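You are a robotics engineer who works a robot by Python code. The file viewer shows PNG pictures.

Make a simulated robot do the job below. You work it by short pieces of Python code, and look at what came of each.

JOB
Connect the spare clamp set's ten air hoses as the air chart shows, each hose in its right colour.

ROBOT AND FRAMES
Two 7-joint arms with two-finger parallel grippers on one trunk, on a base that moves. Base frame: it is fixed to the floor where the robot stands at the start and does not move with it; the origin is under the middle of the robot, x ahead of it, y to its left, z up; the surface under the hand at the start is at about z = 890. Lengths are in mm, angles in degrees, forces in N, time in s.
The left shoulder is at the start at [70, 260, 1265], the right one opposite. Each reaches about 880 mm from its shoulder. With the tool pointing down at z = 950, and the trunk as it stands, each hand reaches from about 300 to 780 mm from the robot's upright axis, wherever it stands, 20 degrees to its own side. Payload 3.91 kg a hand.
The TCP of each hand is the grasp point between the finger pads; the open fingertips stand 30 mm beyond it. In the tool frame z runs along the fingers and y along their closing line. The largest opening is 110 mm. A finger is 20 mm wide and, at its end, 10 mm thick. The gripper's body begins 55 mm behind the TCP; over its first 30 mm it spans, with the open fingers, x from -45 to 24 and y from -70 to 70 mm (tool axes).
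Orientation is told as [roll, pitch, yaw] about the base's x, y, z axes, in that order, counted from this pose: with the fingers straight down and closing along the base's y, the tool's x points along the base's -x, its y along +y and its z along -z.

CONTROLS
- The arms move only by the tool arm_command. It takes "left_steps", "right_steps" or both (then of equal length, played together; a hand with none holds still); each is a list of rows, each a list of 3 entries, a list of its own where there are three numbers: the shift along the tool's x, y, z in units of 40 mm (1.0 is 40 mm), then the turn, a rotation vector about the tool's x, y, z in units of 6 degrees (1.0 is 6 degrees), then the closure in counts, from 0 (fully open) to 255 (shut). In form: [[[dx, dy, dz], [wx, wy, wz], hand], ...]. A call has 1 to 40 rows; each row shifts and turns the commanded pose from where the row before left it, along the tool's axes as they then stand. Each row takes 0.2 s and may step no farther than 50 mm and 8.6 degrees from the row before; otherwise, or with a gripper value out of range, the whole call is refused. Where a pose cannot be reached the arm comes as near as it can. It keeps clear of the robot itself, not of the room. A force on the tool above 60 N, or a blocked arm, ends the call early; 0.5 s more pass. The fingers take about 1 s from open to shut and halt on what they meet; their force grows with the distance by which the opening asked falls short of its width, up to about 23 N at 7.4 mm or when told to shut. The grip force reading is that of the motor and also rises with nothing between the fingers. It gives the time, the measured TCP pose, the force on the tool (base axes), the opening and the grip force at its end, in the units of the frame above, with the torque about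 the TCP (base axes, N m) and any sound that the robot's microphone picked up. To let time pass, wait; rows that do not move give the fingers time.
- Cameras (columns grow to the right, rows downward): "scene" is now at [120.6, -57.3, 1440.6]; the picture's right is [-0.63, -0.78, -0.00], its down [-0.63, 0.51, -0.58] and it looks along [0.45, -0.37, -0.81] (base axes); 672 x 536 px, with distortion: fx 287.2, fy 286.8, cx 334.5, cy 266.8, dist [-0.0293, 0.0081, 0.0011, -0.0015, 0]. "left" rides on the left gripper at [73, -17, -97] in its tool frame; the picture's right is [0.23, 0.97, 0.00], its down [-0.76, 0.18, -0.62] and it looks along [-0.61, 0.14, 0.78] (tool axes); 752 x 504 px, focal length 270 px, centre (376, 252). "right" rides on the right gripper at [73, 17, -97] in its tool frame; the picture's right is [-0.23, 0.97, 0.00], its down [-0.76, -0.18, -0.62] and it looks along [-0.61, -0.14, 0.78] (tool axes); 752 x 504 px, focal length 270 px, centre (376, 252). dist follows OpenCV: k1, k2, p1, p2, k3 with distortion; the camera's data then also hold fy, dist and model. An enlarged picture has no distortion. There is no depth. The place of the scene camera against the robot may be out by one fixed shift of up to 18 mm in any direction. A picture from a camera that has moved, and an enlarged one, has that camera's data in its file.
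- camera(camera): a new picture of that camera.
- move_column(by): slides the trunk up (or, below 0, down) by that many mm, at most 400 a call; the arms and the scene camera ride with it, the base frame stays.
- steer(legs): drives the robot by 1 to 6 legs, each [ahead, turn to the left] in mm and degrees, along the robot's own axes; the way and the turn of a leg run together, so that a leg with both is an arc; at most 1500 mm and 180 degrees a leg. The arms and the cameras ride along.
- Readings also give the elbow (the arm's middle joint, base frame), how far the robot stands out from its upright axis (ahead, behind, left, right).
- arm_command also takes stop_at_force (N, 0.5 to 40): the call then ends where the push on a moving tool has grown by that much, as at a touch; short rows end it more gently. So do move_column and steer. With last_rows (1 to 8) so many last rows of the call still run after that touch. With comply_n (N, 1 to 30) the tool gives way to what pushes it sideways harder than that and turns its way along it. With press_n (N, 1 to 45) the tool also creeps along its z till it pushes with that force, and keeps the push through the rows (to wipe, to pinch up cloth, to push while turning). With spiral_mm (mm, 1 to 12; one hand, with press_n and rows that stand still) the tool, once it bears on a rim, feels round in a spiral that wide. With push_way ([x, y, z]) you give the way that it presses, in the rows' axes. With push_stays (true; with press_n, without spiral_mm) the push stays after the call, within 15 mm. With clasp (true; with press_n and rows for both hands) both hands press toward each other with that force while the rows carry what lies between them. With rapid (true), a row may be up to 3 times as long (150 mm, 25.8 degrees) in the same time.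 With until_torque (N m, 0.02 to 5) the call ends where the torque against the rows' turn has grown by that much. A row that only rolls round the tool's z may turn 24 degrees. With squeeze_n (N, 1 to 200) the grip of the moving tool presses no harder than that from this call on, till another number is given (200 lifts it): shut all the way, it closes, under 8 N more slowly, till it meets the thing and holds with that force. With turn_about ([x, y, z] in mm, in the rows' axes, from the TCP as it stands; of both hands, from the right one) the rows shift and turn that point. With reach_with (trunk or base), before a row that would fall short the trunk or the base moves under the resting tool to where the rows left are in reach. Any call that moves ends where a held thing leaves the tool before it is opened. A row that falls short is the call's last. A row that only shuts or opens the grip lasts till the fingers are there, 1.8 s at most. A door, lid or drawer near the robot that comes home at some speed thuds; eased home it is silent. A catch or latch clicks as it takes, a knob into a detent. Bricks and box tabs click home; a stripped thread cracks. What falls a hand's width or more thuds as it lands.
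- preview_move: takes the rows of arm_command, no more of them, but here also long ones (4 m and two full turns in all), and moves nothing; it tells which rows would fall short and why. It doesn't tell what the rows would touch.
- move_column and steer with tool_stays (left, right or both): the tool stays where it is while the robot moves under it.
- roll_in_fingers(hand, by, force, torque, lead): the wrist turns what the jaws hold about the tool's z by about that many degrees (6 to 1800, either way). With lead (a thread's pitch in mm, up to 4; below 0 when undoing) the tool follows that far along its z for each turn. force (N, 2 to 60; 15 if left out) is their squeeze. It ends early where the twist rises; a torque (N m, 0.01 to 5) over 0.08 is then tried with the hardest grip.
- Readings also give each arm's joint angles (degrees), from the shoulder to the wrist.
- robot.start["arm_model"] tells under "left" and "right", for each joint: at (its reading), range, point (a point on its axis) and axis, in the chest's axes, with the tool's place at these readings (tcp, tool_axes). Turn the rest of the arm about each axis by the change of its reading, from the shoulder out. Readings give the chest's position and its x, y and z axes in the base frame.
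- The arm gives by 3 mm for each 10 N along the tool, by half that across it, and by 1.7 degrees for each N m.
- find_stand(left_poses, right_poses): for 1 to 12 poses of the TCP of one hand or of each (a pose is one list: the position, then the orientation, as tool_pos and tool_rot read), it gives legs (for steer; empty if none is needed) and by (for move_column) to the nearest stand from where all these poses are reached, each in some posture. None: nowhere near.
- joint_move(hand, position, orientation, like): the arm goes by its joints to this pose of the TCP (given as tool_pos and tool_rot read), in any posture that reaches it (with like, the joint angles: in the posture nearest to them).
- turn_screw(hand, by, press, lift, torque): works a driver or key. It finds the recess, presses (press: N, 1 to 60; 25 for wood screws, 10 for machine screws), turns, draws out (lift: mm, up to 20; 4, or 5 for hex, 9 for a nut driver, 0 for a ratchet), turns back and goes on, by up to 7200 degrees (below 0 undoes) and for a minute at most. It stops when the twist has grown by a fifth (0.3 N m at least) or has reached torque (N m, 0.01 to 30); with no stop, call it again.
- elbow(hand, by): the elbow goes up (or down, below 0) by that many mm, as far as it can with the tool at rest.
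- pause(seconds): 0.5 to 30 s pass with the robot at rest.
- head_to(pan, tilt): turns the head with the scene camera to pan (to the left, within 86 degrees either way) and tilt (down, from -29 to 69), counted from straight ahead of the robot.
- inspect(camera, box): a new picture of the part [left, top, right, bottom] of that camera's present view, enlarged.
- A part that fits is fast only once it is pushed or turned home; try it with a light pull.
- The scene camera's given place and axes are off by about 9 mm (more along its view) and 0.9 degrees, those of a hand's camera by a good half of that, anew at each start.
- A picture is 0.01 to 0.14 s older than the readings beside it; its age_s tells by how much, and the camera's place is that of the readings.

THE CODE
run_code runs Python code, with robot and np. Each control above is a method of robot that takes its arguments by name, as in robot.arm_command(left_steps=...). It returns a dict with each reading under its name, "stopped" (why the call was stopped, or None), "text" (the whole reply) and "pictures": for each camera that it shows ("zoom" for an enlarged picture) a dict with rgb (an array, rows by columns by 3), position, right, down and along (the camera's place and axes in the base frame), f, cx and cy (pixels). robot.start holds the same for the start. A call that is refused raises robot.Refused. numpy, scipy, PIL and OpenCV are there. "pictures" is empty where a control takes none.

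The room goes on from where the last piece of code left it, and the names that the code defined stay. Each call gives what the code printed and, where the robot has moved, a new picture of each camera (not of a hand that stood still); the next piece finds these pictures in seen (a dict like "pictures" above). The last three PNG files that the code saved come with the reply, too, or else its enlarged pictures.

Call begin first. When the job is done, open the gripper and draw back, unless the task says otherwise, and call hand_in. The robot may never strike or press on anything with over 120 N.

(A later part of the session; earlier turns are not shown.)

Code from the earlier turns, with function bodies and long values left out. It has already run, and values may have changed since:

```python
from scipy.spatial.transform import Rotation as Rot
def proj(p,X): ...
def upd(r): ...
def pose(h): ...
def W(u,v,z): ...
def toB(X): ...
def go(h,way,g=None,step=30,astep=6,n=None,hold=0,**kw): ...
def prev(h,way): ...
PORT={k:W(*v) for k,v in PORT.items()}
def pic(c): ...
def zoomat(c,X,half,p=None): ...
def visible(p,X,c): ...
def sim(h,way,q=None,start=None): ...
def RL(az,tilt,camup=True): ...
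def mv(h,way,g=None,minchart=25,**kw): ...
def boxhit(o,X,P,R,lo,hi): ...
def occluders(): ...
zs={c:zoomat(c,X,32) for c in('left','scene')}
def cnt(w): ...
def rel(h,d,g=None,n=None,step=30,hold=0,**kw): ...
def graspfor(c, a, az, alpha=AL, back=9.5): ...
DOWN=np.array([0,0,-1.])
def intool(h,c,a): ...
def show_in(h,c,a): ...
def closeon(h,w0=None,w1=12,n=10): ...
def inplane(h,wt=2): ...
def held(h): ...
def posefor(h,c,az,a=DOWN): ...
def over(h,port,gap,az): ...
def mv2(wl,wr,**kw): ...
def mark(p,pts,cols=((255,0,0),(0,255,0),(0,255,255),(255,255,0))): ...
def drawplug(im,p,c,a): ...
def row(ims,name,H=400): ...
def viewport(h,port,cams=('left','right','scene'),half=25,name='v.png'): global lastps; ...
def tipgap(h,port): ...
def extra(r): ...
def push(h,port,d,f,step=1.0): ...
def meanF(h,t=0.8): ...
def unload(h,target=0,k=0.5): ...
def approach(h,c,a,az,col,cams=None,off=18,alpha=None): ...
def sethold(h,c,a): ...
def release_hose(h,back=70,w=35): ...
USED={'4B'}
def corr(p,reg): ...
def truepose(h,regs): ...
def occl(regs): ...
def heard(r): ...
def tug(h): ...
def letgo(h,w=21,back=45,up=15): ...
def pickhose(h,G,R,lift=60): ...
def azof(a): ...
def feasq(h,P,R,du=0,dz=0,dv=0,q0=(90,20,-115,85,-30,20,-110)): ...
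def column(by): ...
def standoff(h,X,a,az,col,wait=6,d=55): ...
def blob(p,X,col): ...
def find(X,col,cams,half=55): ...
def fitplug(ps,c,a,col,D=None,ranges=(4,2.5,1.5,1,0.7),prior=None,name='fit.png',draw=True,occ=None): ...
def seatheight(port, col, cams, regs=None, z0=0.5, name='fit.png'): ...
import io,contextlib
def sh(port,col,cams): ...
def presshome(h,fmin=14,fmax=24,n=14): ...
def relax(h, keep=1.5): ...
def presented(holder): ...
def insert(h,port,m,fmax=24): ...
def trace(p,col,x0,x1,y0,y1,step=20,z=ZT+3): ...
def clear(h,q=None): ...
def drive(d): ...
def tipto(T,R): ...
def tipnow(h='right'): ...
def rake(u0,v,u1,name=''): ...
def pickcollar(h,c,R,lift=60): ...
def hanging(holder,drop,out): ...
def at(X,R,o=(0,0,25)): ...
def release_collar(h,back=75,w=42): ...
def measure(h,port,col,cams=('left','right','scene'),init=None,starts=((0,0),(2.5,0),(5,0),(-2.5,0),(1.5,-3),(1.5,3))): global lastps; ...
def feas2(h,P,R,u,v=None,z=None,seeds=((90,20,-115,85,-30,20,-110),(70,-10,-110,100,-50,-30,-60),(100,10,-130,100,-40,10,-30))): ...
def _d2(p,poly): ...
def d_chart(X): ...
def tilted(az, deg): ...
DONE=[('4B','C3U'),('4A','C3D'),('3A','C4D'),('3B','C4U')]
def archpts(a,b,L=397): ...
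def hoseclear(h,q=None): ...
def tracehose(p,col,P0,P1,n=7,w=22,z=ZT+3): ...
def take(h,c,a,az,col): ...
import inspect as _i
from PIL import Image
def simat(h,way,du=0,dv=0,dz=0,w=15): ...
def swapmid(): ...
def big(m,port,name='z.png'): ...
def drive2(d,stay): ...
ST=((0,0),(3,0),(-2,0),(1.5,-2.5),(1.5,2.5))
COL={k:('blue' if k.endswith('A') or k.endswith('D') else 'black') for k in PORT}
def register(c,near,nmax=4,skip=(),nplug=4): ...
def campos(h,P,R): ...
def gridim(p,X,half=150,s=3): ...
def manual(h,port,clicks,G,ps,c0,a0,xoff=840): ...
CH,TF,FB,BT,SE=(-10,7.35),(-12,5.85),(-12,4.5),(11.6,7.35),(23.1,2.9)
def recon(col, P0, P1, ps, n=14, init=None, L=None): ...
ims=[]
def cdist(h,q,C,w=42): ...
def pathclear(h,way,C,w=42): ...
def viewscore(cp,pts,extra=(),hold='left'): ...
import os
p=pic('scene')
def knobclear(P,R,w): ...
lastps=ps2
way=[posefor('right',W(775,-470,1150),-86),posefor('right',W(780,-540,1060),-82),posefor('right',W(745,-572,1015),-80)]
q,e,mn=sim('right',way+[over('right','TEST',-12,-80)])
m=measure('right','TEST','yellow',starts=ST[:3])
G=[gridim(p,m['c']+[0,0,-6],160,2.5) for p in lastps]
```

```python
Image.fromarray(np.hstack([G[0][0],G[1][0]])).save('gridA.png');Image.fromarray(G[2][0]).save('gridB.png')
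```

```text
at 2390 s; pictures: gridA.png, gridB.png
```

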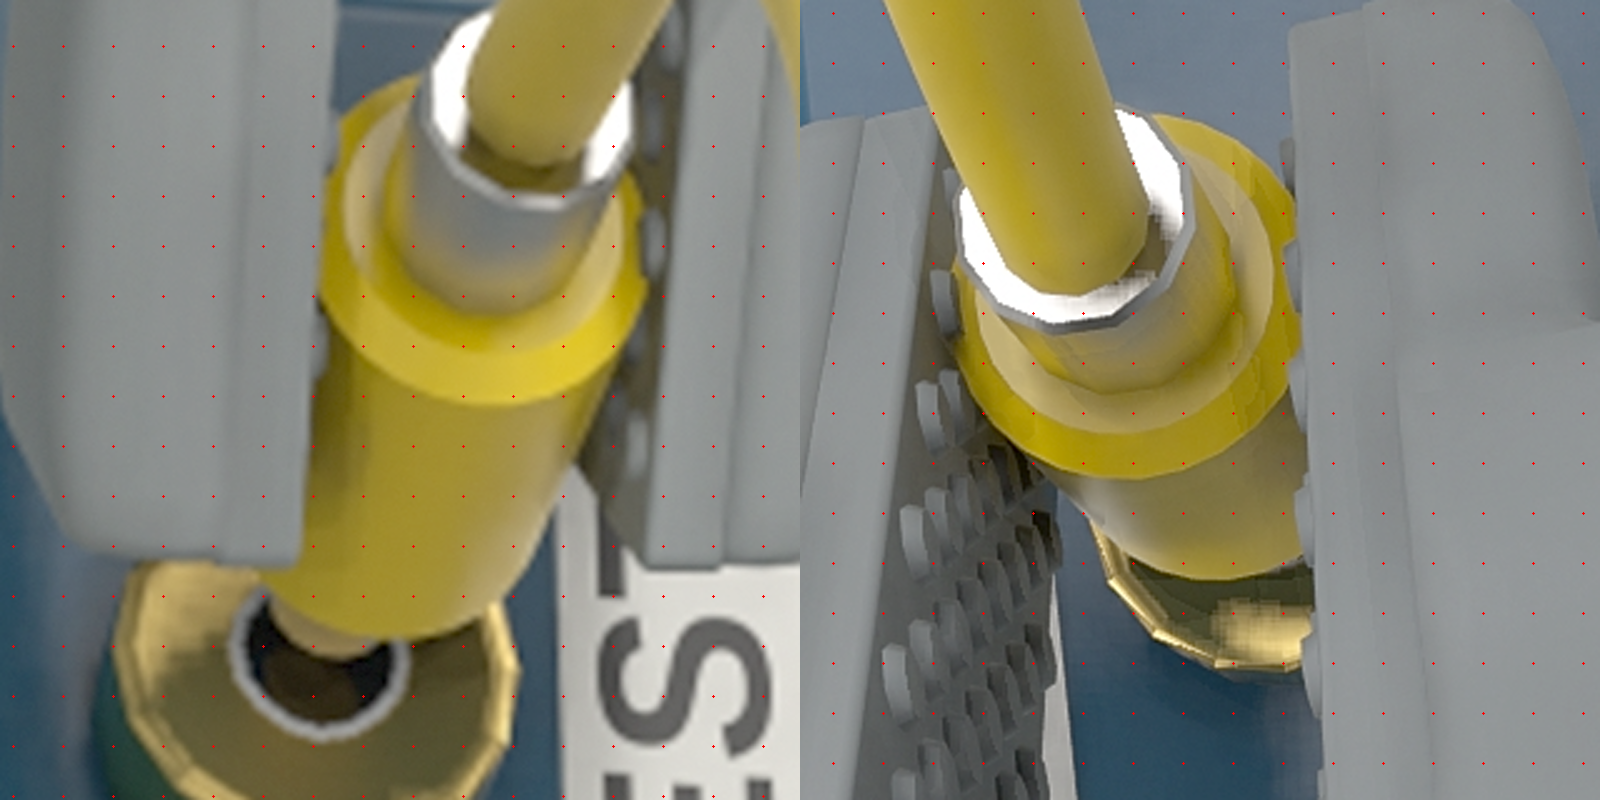

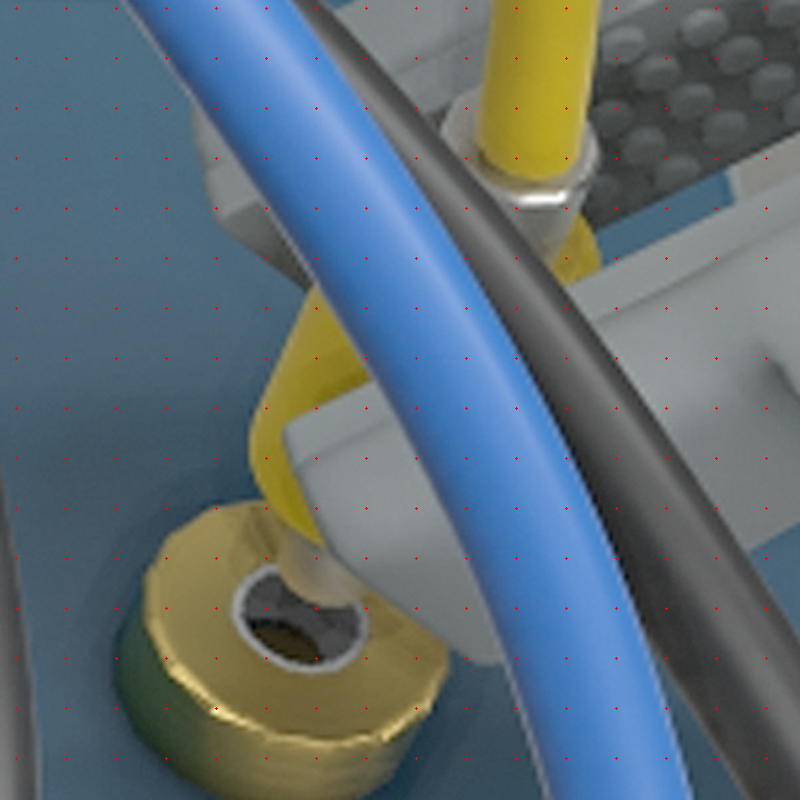

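```python
def px(i,x,y):x0,y0,sc=G[i][1];return x/sc+x0-.5,y/sc+y0-.5
ps3=[dict(p) for p in lastps]
for i,(x,y) in((0,(320,654)),(2,(301,619))):
    uv=np.array(px(i,x,y));d=uv-proj(ps3[i],PORT['TEST']);k=ps3[i]['f']/((PORT['TEST']-ps3[i]['position'])@ps3[i]['along']);print(i,'port residual mm',d/k)
    ps3[i]['cx']+=d[0];ps3[i]['cy']+=d[1]
clicks=[(0,CH,[(325,300),(370,365),(430,398),(490,405),(560,395),(615,355),(643,290),(345,120),(385,88)]),
(0,TF,[(400,110),(355,155),(343,210),(365,275),(420,325),(490,348),(560,335),(605,285),(623,220)]),
(0,FB,[(388,215),(410,275),(460,307),(510,313),(560,290)]),(0,BT,[(265,575),(310,618),(380,640),(440,636),(495,605),(530,555)]),(0,SE,[(275,620),(305,650),(345,660),(380,645)]),
(1,CH,[(965,375),(1010,440),(1070,472),(1130,478),(1200,462),(1265,415),(1298,350),(1180,118),(1240,145),(1285,195)]),
(1,TF,[(980,330),(1015,392),(1070,425),(1130,433),(1200,412),(1255,355),(1273,275),(1250,205),(1200,165)]),
(1,FB,[(1075,385),(1130,395),(1185,382),(1225,335),(1238,275)]),(1,BT,[(1120,545),(1165,572),(1220,580),(1275,570)]),
(2,BT,[(1850,450),(1862,495),(1890,525),(1915,540)]),(2,SE,[(1882,575),(1905,600),(1935,607),(1958,597)])]
mA=manual('right','TEST',clicks,G,ps3,m['c'],m['a'],xoff=800)
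mB=manual('right','TEST',[c for c in clicks if c[0]!=1],G,ps3,m['c'],m['a'],xoff=800)
mC=manual('right','TEST',[c for c in clicks if c[0]!=2],G,ps3,m['c'],m['a'],xoff=800)
```

```text
0 port residual mm [-0.13  0.26]
2 port residual mm [0.13 0.18]
rms 0.14 in tool [-1.95 -0.79 25.41] alpha 46.4 side -0.1 tip-port [0.23 0.18 4.76] axis [ 0.11 -2.08]
rms 0.13 in tool [-2.08 -0.86 25.44] alpha 46.2 side 0.2 tip-port [0.28 0.17 4.65] axis [ 0.4  -1.92]
rms 0.15 in tool [-1.92 -0.77 25.38] alpha 46.4 side -0.0 tip-port [0.26 0.19 4.8 ] axis [ 0.16 -2.06]
at 2390 s; pictures: none, as the robot has not moved
```

```python
m=mA;ax=np.cross(m['a'],DOWN);Q=Rot.from_rotvec(ax/np.linalg.norm(ax)*np.arcsin(np.linalg.norm(ax))).as_matrix()
P,R=pose('right');r=go('right',(m['tip']+Q@(P-m['tip']),Q@R),step=1,astep=0.7,hold=3)
ok=insert('right','TEST',m);print(ok)
```

```text
depth:force ['2.9:1.5', '4.5:3.0', '6.7:3.9', '7.6:6.5', '8.1:8.4', '8.6:11.0', '14.3:8.8 snap', '14.3:12.0', '14.4:18.9']
  rest [0.25 0.26 0.6 ]
True
at 2410 s; pictures: scene, right
```

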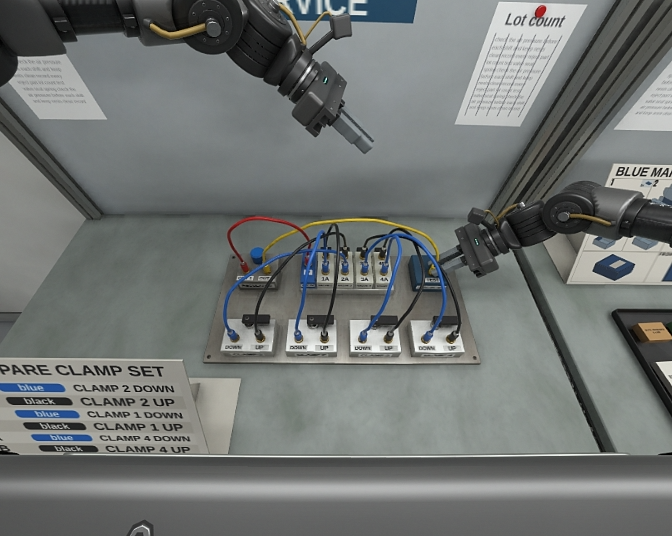

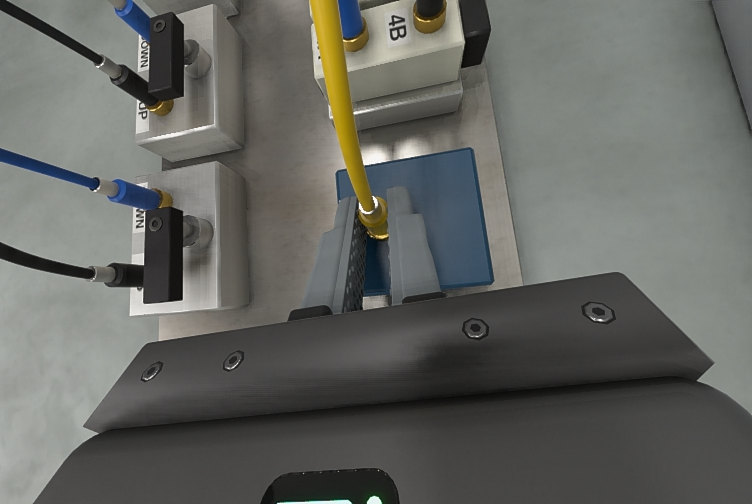

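```python
r=letgo('right',w=26,up=10);USED.add('TEST');DONE.append(('O2','TEST'))
r=mv('right',[(W(690,-700,1090),RL(-88,48)),(W(620,-690,1200),RL(-95,50))],g=cnt(8),step=15,hold=1)
r=mv('left',[(W(760,-200,1290),RL(80,48)),(W(700,-20,1220),RL(88,50))],step=20,hold=1)
r=upd(robot.pause(seconds=20));print(heard(r))
def checkall(cams=('left','right','scene'),ports=None):
    with contextlib.redirect_stdout(io.StringIO()): regs={c:register(c,W(620,-360,940),nplug=10) for c in cams}
    pics={c:pic(c) for c in cams};oc=occl(regs);tiles={};out={}
    for k in ports or list(PORT):
        X=PORT[k]+[0,0,12.3];best=[]
        for c in cams:
            if not visible(pics[c],X,c) or any(boxhit(pics[c]['position'],X[None],*b_)[0] for b_ in occluders()):continue
            z=corr(zoomat(c,X,22,pics[c]),regs[c]);best.append(z)
        pr=lambda c,a:np.r_[(c+a*12-PORT[k])[:2]*3,a[:2]*40]
        c,a,inl=fitplug(best,X,DOWN,COL[k],prior=pr,ranges=(3,2,1.2,0.6),occ=oc,draw=False)
        out[k]=round(c[2]-12-PORT[k][2],2);print(k,out[k],[(z['cam'],i) for z,i in zip(best,inl)]);tiles[k]=best
    return out,tiles
out,tiles=checkall()
```

```text
right w 25.5 []
right [ 620.26 -689.31 1199.6 ] q [ 101.   76.  -95.  112.  -55.   39. -124.] pred [ 103.   76.  -96.  111.  -55.   40. -124.] {'chart': 459, 'wall': 232, 'low': 1177} btw 281 F [0.7, -0.4, -0.4]
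left [ 699.25  -21.66 1219.8 ] q [ 118.   59. -124.   94.  -40.   53. -127.] pred [ 119.   59. -124.   93.  -41.   53. -127.] {'chart': 185, 'wall': 146, 'low': 1195} btw 404 F [-0.4, 0.1, 0.4]
[]
C4U -0.43 [('right', (17, 24)), ('scene', (69, 87))]
C4D -0.32 [('left', (87, 87)), ('right', (57, 90)), ('scene', (78, 88))]
C3U 1.1 [('left', (72, 86)), ('right', (64, 87)), ('scene', (65, 90))]
C3D -0.22 [('left', (83, 86)), ('right', (49, 88)), ('scene', (87, 93))]
C2U 0.06 [('left', (54, 88)), ('right', (61, 86)), ('scene', (76, 97))]
C2D -0.02 [('left', (64, 87)), ('right', (83, 86)), ('scene', (77, 94))]
C1U -0.03 [('left', (64, 89)), ('right', (50, 87)), ('scene', (66, 91))]
C1D 0.26 [('left', (79, 89)), ('scene', (84, 88))]
TEST 0.41 [('right', (67, 93)), ('scene', (41, 86))]
4A 0.11 [('left', (29, 87)), ('right', (75, 88)), ('scene', (76, 87))]
4B 0.39 [('left', (39, 85)), ('right', (51, 88)), ('scene', (60, 87))]
3A 0.01 [('left', (29, 87)), ('right', (46, 87)), ('scene', (82, 87))]
2A -0.06 [('left', (49, 86)), ('right', (25, 87)), ('scene', (84, 88))]
1A 0.07 [('left', (66, 87)), ('right', (28, 86)), ('scene', (85, 88))]
3B 0.07 [('left', (61, 87)), ('right', (62, 88)), ('scene', (42, 88))]
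2B 0.14 [('left', (62, 87)), ('right', (28, 87)), ('scene', (50, 87))]
1B 0.09 [('left', (69, 87)), ('right', (46, 87)), ('scene', (39, 86))]
P 0.15 [('left', (81, 88)), ('right', (75, 86)), ('scene', (58, 87))]
O2 -0.41 [('left', (73, 88)), ('scene', (45, 87))]
O1 0.35 [('scene', (84, 87))]
at 2443 s; pictures: scene, right, left, 3498_zoom.png, 3499_zoom.png, 3500_zoom.png
```

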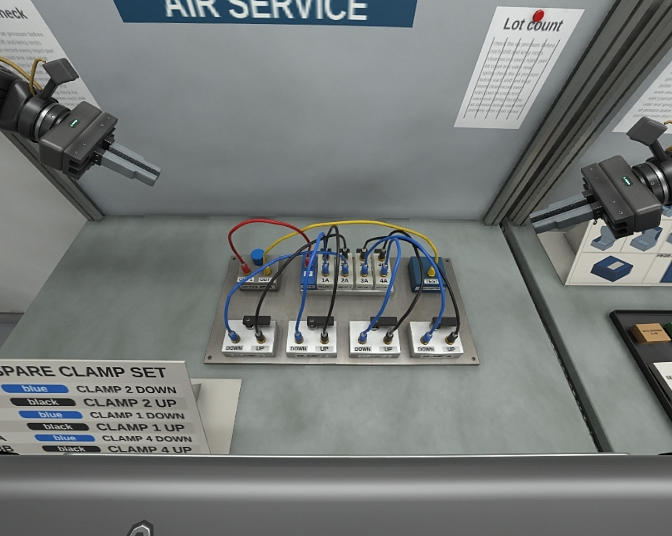

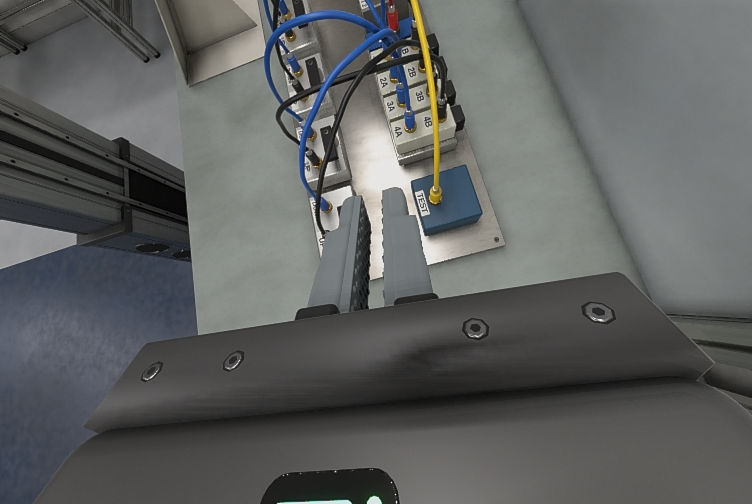

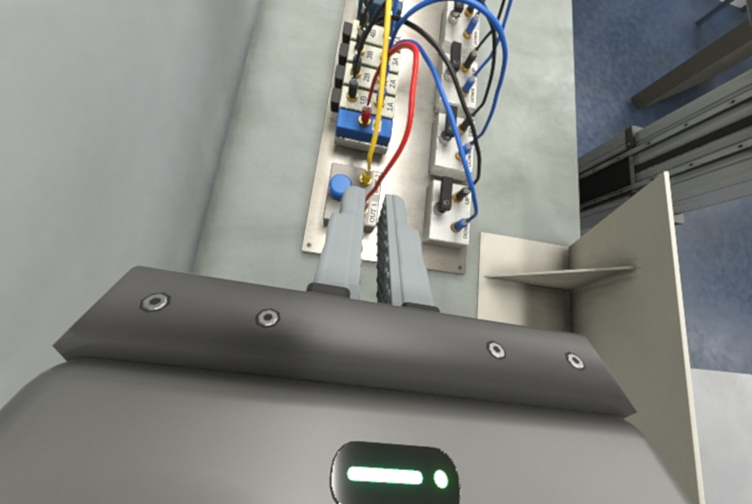

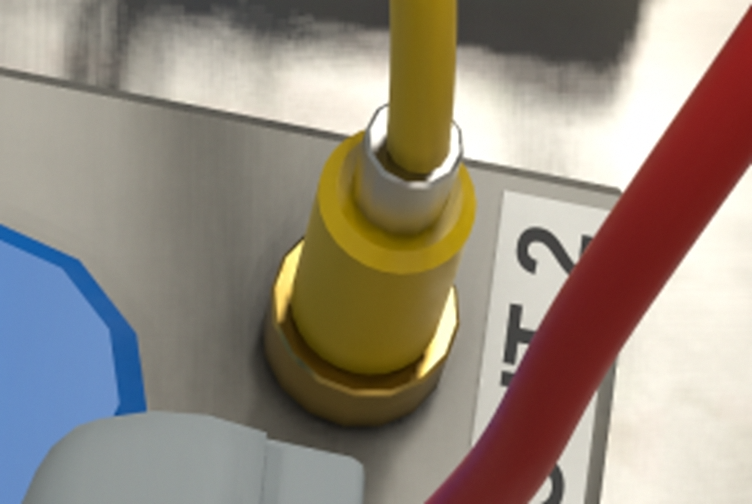

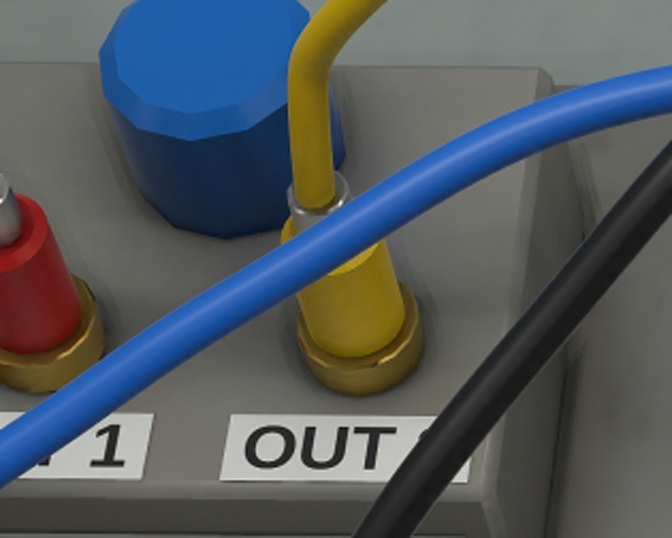

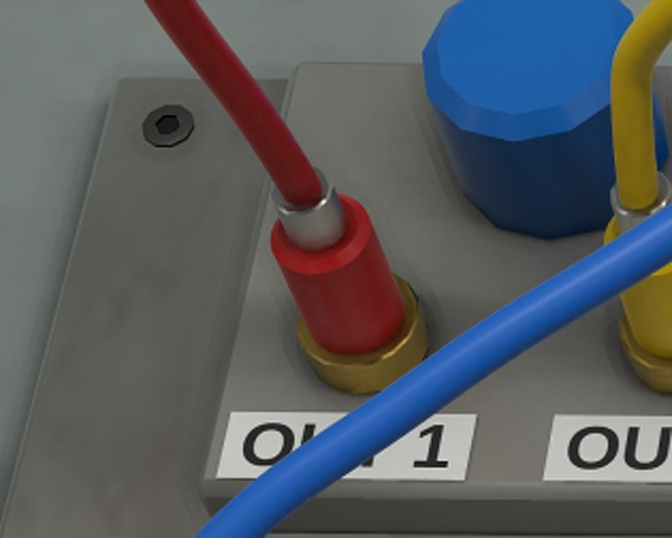

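```python
r=mv('left',[(W(730,-120,1340),RL(88,50))],hold=1)
r=mv('right',[(W(660,-600,1260),RL(-105,50))],hold=1)
column(50)
r=drive(-225)
way=[(W(430,-540,1170),RL(-135,52)),(W(440,-490,1030),RL(-155,66)),(W(450,-485,985),RL(-158,72))]
print(sim('right',way),prev('right',way))
```

```text
left [ 728.46 -118.36 1340.1 ] q [ 123.   48. -113.   90.  -42.   54. -110.] pred [ 124.   47. -114.   90.  -41.   55. -110.] {'chart': 195, 'wall': 115, 'low': 1286} btw 404 F [0.5, 0.5, -1.2]
right [ 660.61 -599.14 1259.8 ] q [103.  66. -88. 118. -50.  26. -98.] pred [104.  67. -90. 118. -48.  26. -97.] {'chart': 460, 'wall': 201, 'low': 1236} btw 404 F [0.2, 0.3, 0.2]
chest [ 170.64 -348.71 1393.8 ] None
stand [ -55.29 -348.64 1394.4 ] heading 0.04606034021071537 min clear 114 None []
(array([  30.,   37.,  -91.,  109.,   48.,  -34., -146.]), np.float64(0.0), {'chart': 279, 'wall': 436, 'low': 960, 'other': 404}) every row is in reach
at 2450 s; pictures: scene, right, left
```

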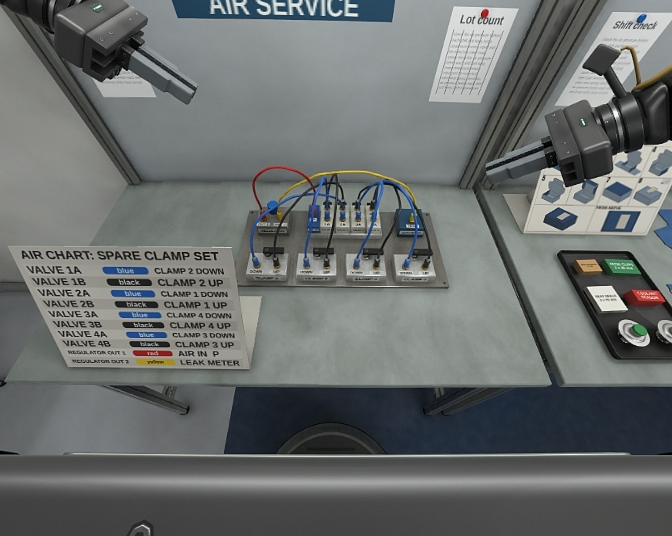

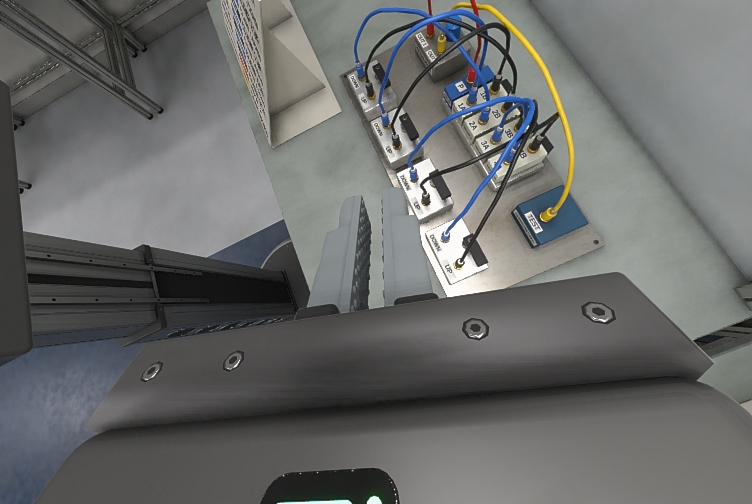

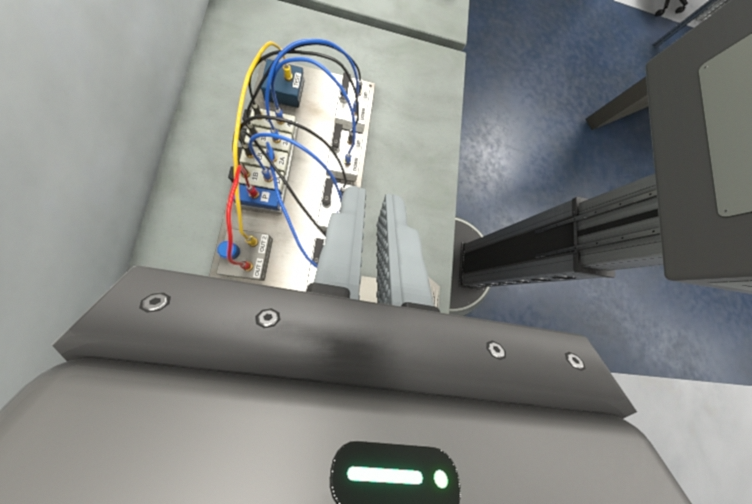

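```python
way=[(W(420,-540,1170),RL(-135,52)),(W(410,-490,1030),RL(-155,64)),(W(400,-490,965),RL(-158,72))]
print(sim('right',way))
r=mv('right',way,g=cnt(30),step=20,hold=2);print(hoseclear('right'))
ks=['C2D','C2U','C3D','C3U','C4D','C4U'];p=pic('right')
zs=[zoomat('right',PORT[k]+[0,0,8],20,p) for k in ks]
ims=[(255*(z['rgb'][:,126:626]/255.)**0.75).astype(np.uint8) for z in zs]
Image.fromarray(np.vstack([np.hstack(ims[:3]),np.hstack(ims[3:])])).save('seats.png')
print('C3U',sh('C3U','black',('right',)),'C3D',sh('C3D','blue',('right',)),'C4U',sh('C4U','black',('right',)));os.remove('fit.png')
```

```text
(array([  21.,   38.,  -88.,  112.,   52.,  -29., -153.]), np.float64(0.0), {'chart': 284, 'wall': 439, 'low': 940, 'other': 404})
right [ 400.82 -489.91  964.6 ] q [  21.   38.  -89.  111.   53.  -29. -153.] pred [  21.   38.  -88.  112.   52.  -29. -153.] {'chart': 285, 'wall': 485, 'low': 939} btw 404 F [0.5, 0.7, -0.5]
Traceback (most recent call last):
  File "code221", line 3, in <module>
    r=mv('right',way,g=cnt(30),step=20,hold=2);print(hoseclear('right'))
                                                     ~~~~~~~~~^^^^^^^^^
  File "code109", line 10, in hoseclear
    d=np.linalg.norm(s[:,None,:3]-archpts(a,b)[None],axis=2)-s[:,None,3]-3;out[a]=round(d.min())
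                                  ~~~~~~~~~~~~^^^^^^
TypeError: 'NoneType' object is not subscriptable
at 2455 s; pictures: scene, right
```

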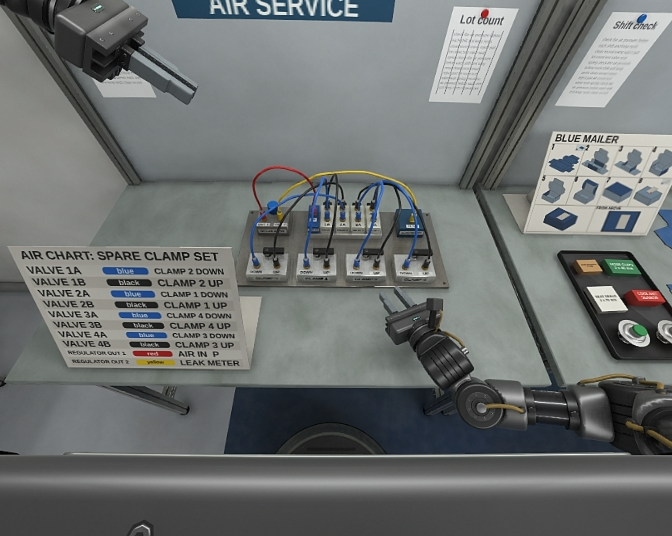

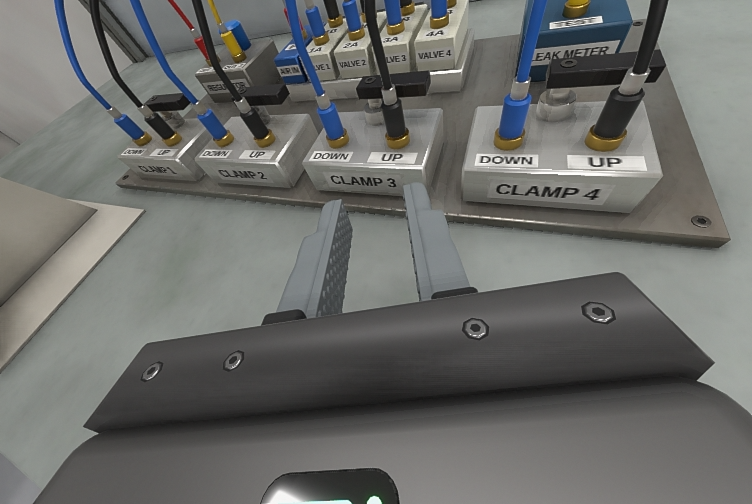

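```python
archpts0=archpts
def archpts(a,b,L=397):return archpts0(a,b,513 if a=='O2' else L)
ks=['C2D','C2U','C3D','C3U','C4D','C4U'];p=pic('right')
zs=[zoomat('right',PORT[k]+[0,0,8],20,p) for k in ks]
ims=[(255*(z['rgb'][:,126:626]/255.)**0.75).astype(np.uint8) for z in zs]
Image.fromarray(np.vstack([np.hstack(ims[:3]),np.hstack(ims[3:])])).save('seats.png')
for k in ks:print(k,sh(k,COL[k],('right',)))
os.remove('fit.png')
```

```text
C2D (np.float64(0.31), [(84, 85)])
C2U (np.float64(0.35), [(83, 85)])
C3D (np.float64(0.2), [(83, 83)])
C3U (np.float64(1.42), [(73, 85)])
C4D (np.float64(0.33), [(82, 83)])
C4U (np.float64(0.41), [(79, 82)])
at 2455 s; pictures: seats.png
```

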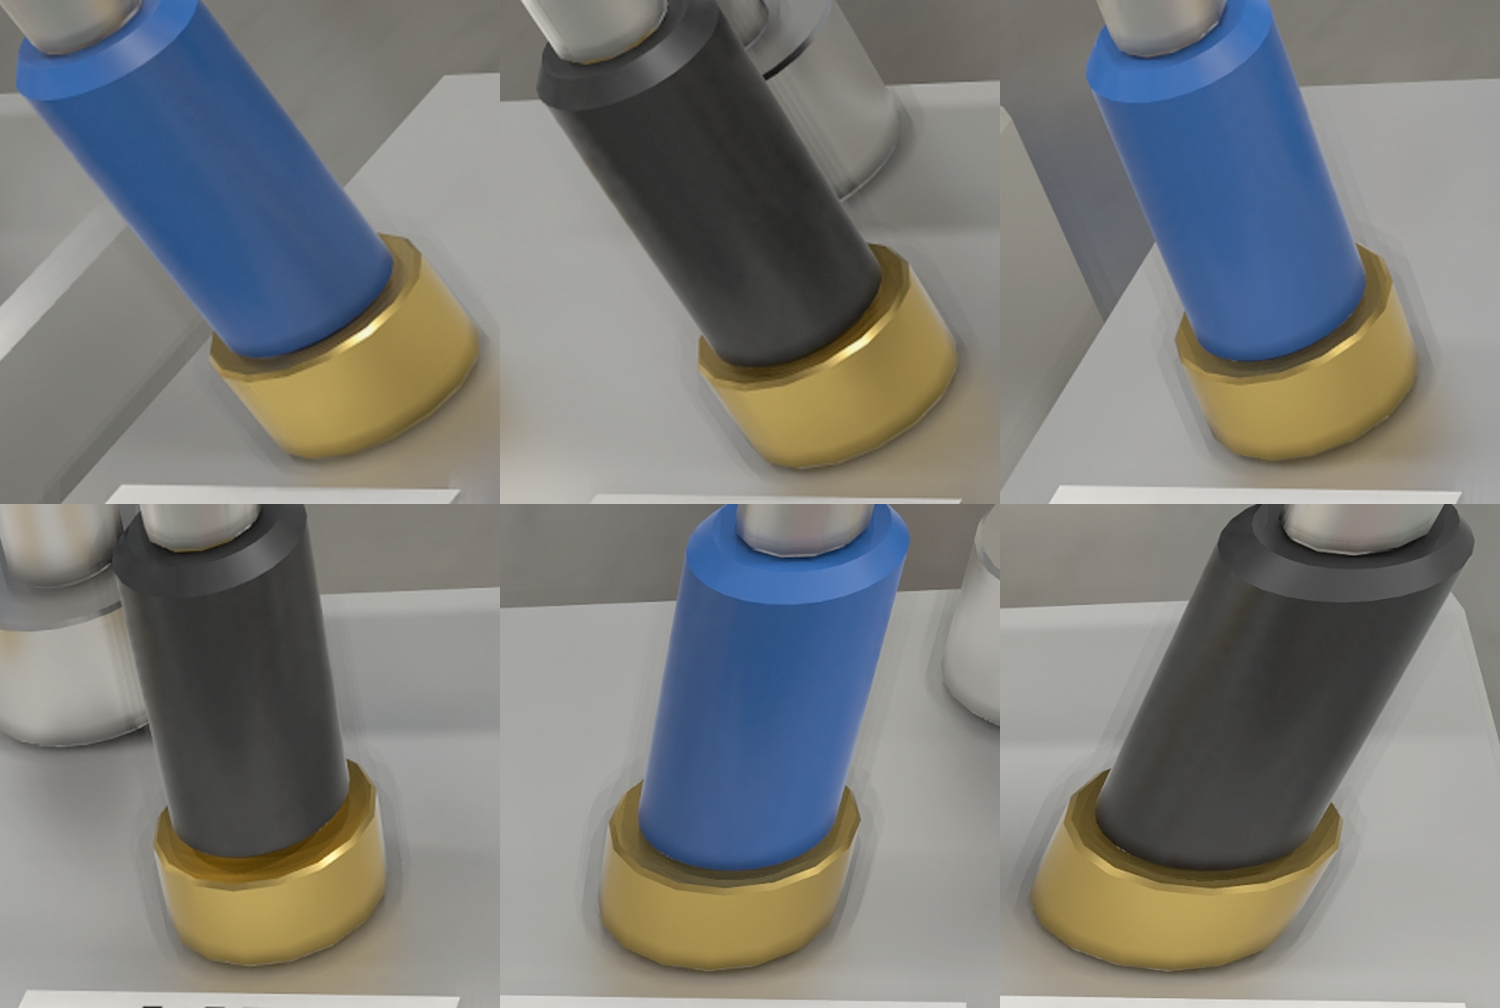

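```python
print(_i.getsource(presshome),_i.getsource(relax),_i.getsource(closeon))
cU=PORT['C3U']+[0,0,13.2];P,R=graspfor(cU,DOWN,-164);P=P+W(-2,-0.5,0.5)
way=[(W(430,-490,1030),RL(-158,55)),(P-R[:,2]*45+[0,0,8],R)]
q,e,mn=sim('right',way+[(P,R)]);print(q,e,mn,hoseclear('right',q))
r=mv('right',way,g=cnt(24),step=15,hold=3)
reg=register('right',PORT['C3U'],skip=('C3U',));Pt,Rt=truepose('right',{'right':reg});print('true-read',toB(Pt-pose('right')[0]))
```

```text
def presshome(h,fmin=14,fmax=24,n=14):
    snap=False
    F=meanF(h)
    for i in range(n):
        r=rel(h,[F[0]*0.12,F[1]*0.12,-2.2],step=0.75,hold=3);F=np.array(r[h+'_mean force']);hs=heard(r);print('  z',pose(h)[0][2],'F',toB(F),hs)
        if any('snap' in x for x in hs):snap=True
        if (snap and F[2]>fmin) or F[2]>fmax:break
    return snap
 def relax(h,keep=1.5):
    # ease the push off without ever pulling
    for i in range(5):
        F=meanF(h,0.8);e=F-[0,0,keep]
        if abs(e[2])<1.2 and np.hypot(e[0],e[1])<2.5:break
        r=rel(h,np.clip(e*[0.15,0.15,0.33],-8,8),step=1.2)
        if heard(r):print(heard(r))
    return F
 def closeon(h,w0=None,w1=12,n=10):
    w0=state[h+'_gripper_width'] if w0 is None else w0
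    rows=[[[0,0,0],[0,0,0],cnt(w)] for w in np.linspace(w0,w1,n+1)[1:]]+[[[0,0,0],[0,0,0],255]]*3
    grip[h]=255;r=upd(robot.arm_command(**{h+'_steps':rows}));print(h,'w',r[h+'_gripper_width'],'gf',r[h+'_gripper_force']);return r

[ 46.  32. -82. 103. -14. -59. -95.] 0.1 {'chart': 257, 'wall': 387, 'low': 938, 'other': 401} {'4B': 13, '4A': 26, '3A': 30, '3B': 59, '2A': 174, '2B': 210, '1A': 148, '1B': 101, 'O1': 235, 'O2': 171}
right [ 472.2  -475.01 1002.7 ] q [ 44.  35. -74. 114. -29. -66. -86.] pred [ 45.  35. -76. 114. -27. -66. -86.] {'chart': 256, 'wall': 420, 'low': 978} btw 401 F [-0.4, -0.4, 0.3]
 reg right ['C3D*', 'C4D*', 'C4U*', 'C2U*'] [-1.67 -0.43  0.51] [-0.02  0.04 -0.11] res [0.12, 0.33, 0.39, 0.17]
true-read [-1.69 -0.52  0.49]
at 2457 s; pictures: scene, right, 3569_zoom.png, 3570_zoom.png, 3571_zoom.png
```

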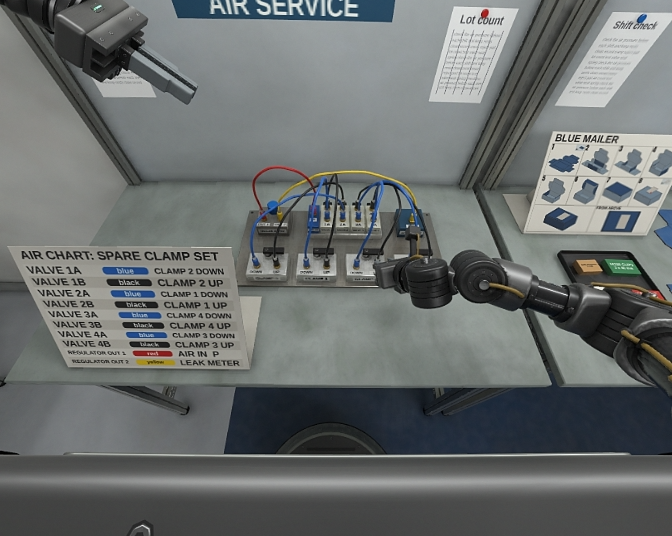

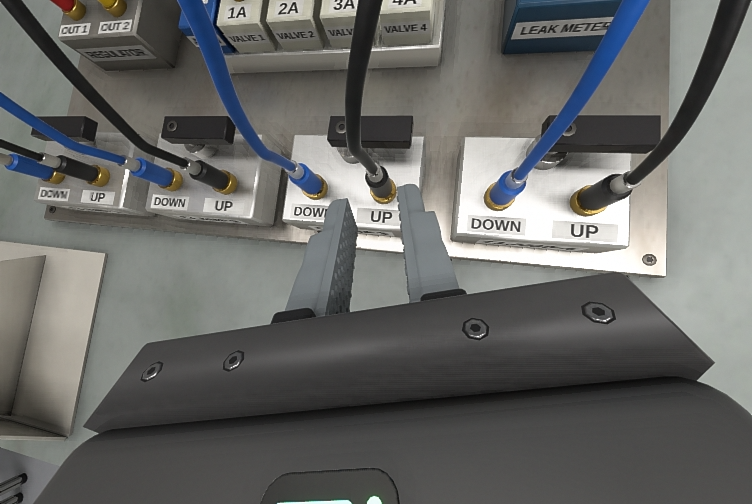

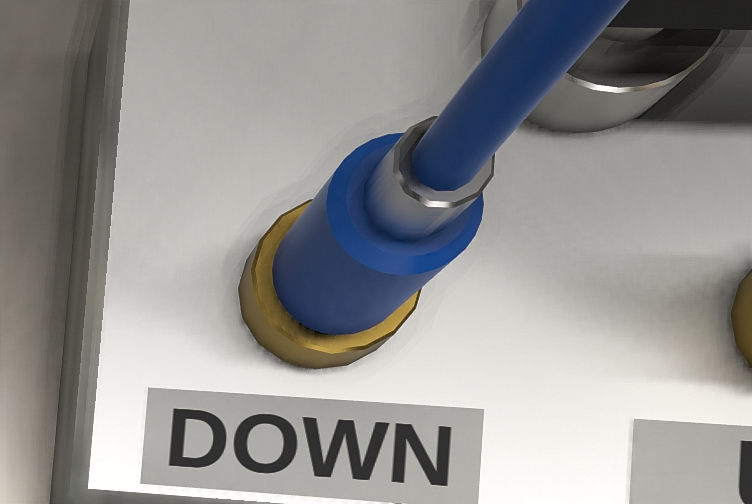

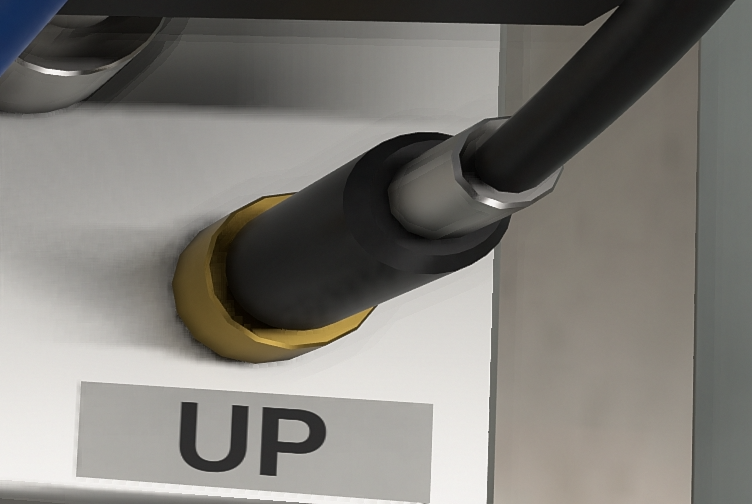

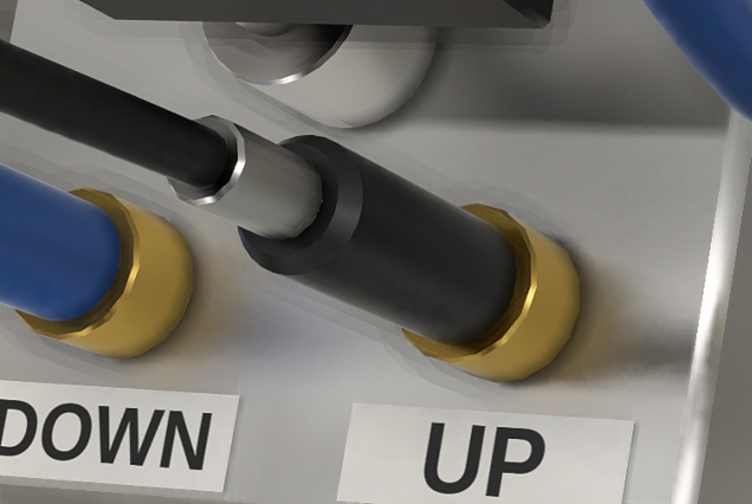

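```python
P2=P+W(1.2,0.5,-0.5)
r=go('right',(P2-R[:,2]*15,R),step=6,hold=1,stop_at_force=3);r=go('right',(P2,R),step=2.5,hold=3,stop_at_force=3);print(r['right_wrist_force'])
reg=register('right',PORT['C3U'],skip=('C3U',));Pt,Rt=truepose('right',{'right':reg});print('collar in tool',Rt.T@(cU-Pt))
z=zoomat('right',cU,36);Image.fromarray((255*(z['rgb']/255.)**0.75).astype(np.uint8)).save('close.png')
```

```text
[-0.6, -0.2, 0.0]
 reg right ['C3D*', 'C4D*', 'C4U*', 'C2U*'] [-0.03  0.7  -0.4 ] [-0.02  0.01 -0.12] res [0.03, 0.5, 0.3, 0.16]
collar in tool [-1.61 -1.09 22.22]
at 2462 s; pictures: scene, right, close.png
```

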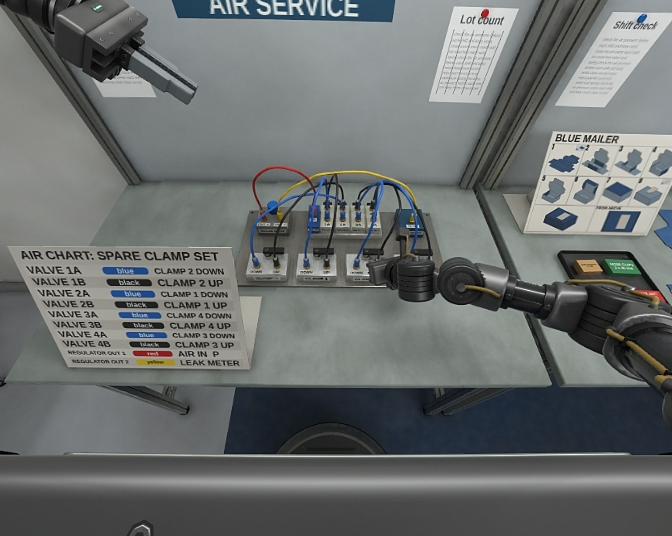

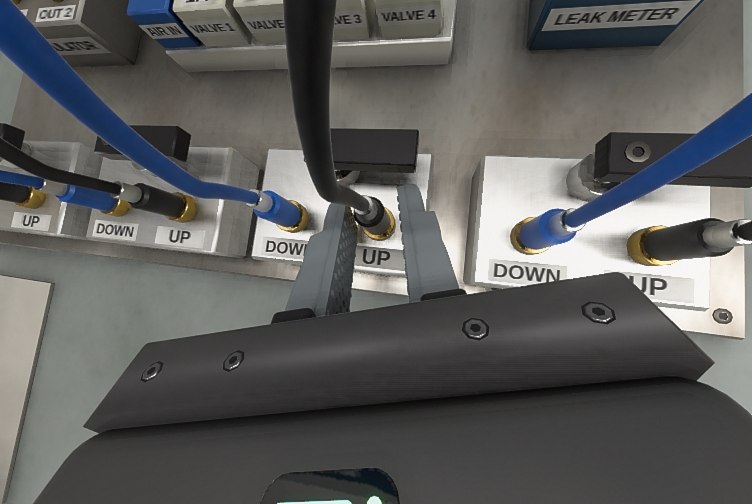

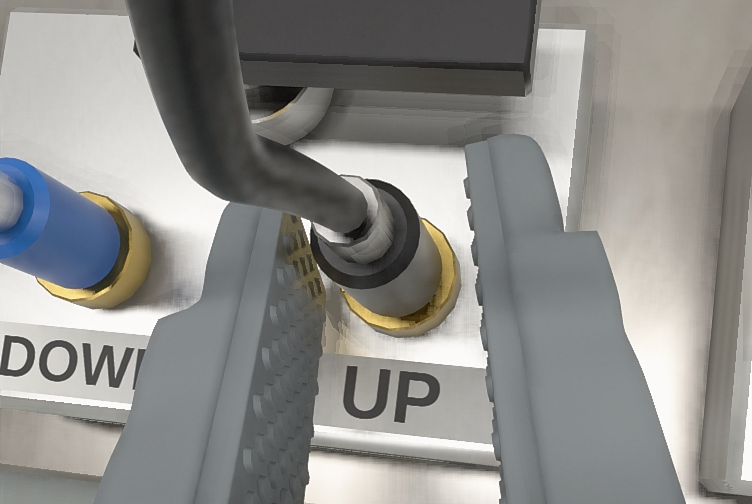

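```python
r=closeon('right');print(heard(r));F=meanF('right');print('F',toB(F));z0=pose('right')[0][2]
for i in range(10):
    r=rel('right',[F[0]*0.12,F[1]*0.12,-1.6],step=0.6,hold=3);F=np.array(r['right_mean force']);print('  dz',round(pose('right')[0][2]-z0,1),'F',toB(F),heard(r))
    if F[2]>17:break
print(relax('right'))
r=letgo('right',w=22,up=8)
r=mv('right',[(W(430,-490,1010),RL(-158,58)),(W(400,-490,965),RL(-158,72))],g=cnt(30),step=15,hold=2)
p=pic('right');zs=[zoomat('right',PORT[k]+[0,0,8],20,p) for k in ks]
ims=[(255*(z['rgb'][:,126:626]/255.)**0.75).astype(np.uint8) for z in zs]
Image.fromarray(np.vstack([np.hstack(ims[:3]),np.hstack(ims[3:])])).save('seats.png')
for k in ks+['C1U','C1D']:print(k,sh(k,COL[k],('right',)))
os.remove('fit.png')
```

```text
right w 13.6 gf 22.7
[]
F [-0.56  2.87  0.21]
  dz 0.0 F [-0.54  1.9   3.35] []
  dz -0.2 F [-0.93  0.54  7.53] []
  dz -0.9 F [-1.03  1.23  8.68] []
  dz -1.2 F [-0.86 -0.08 11.24] []
  dz -1.3 F [-0.61  0.75 12.96] []
  dz -1.0 F [-1.03  0.23 17.69] []
[-0.24  0.09  2.5 ]
right w 21.6 []
right [ 400.49 -490.15  963.8 ] q [  28.   38. -100.  111.   60.  -31. -151.] pred [  29.   38. -101.  111.   60.  -31. -150.] {'chart': 282, 'wall': 486, 'low': 941} btw 404 F [-0.4, 0.0, -0.1]
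C2D (np.float64(0.17), [(84, 84)])
C2U (np.float64(0.07), [(83, 85)])
C3D (np.float64(0.05), [(83, 83)])
C3U (np.float64(0.11), [(82, 84)])
C4D (np.float64(0.07), [(82, 83)])
C4U (np.float64(0.13), [(80, 82)])
C1U (np.float64(0.02), [(82, 84)])
C1D (np.float64(0.19), [(82, 82)])
at 2487 s; pictures: scene, right, seats.png
```

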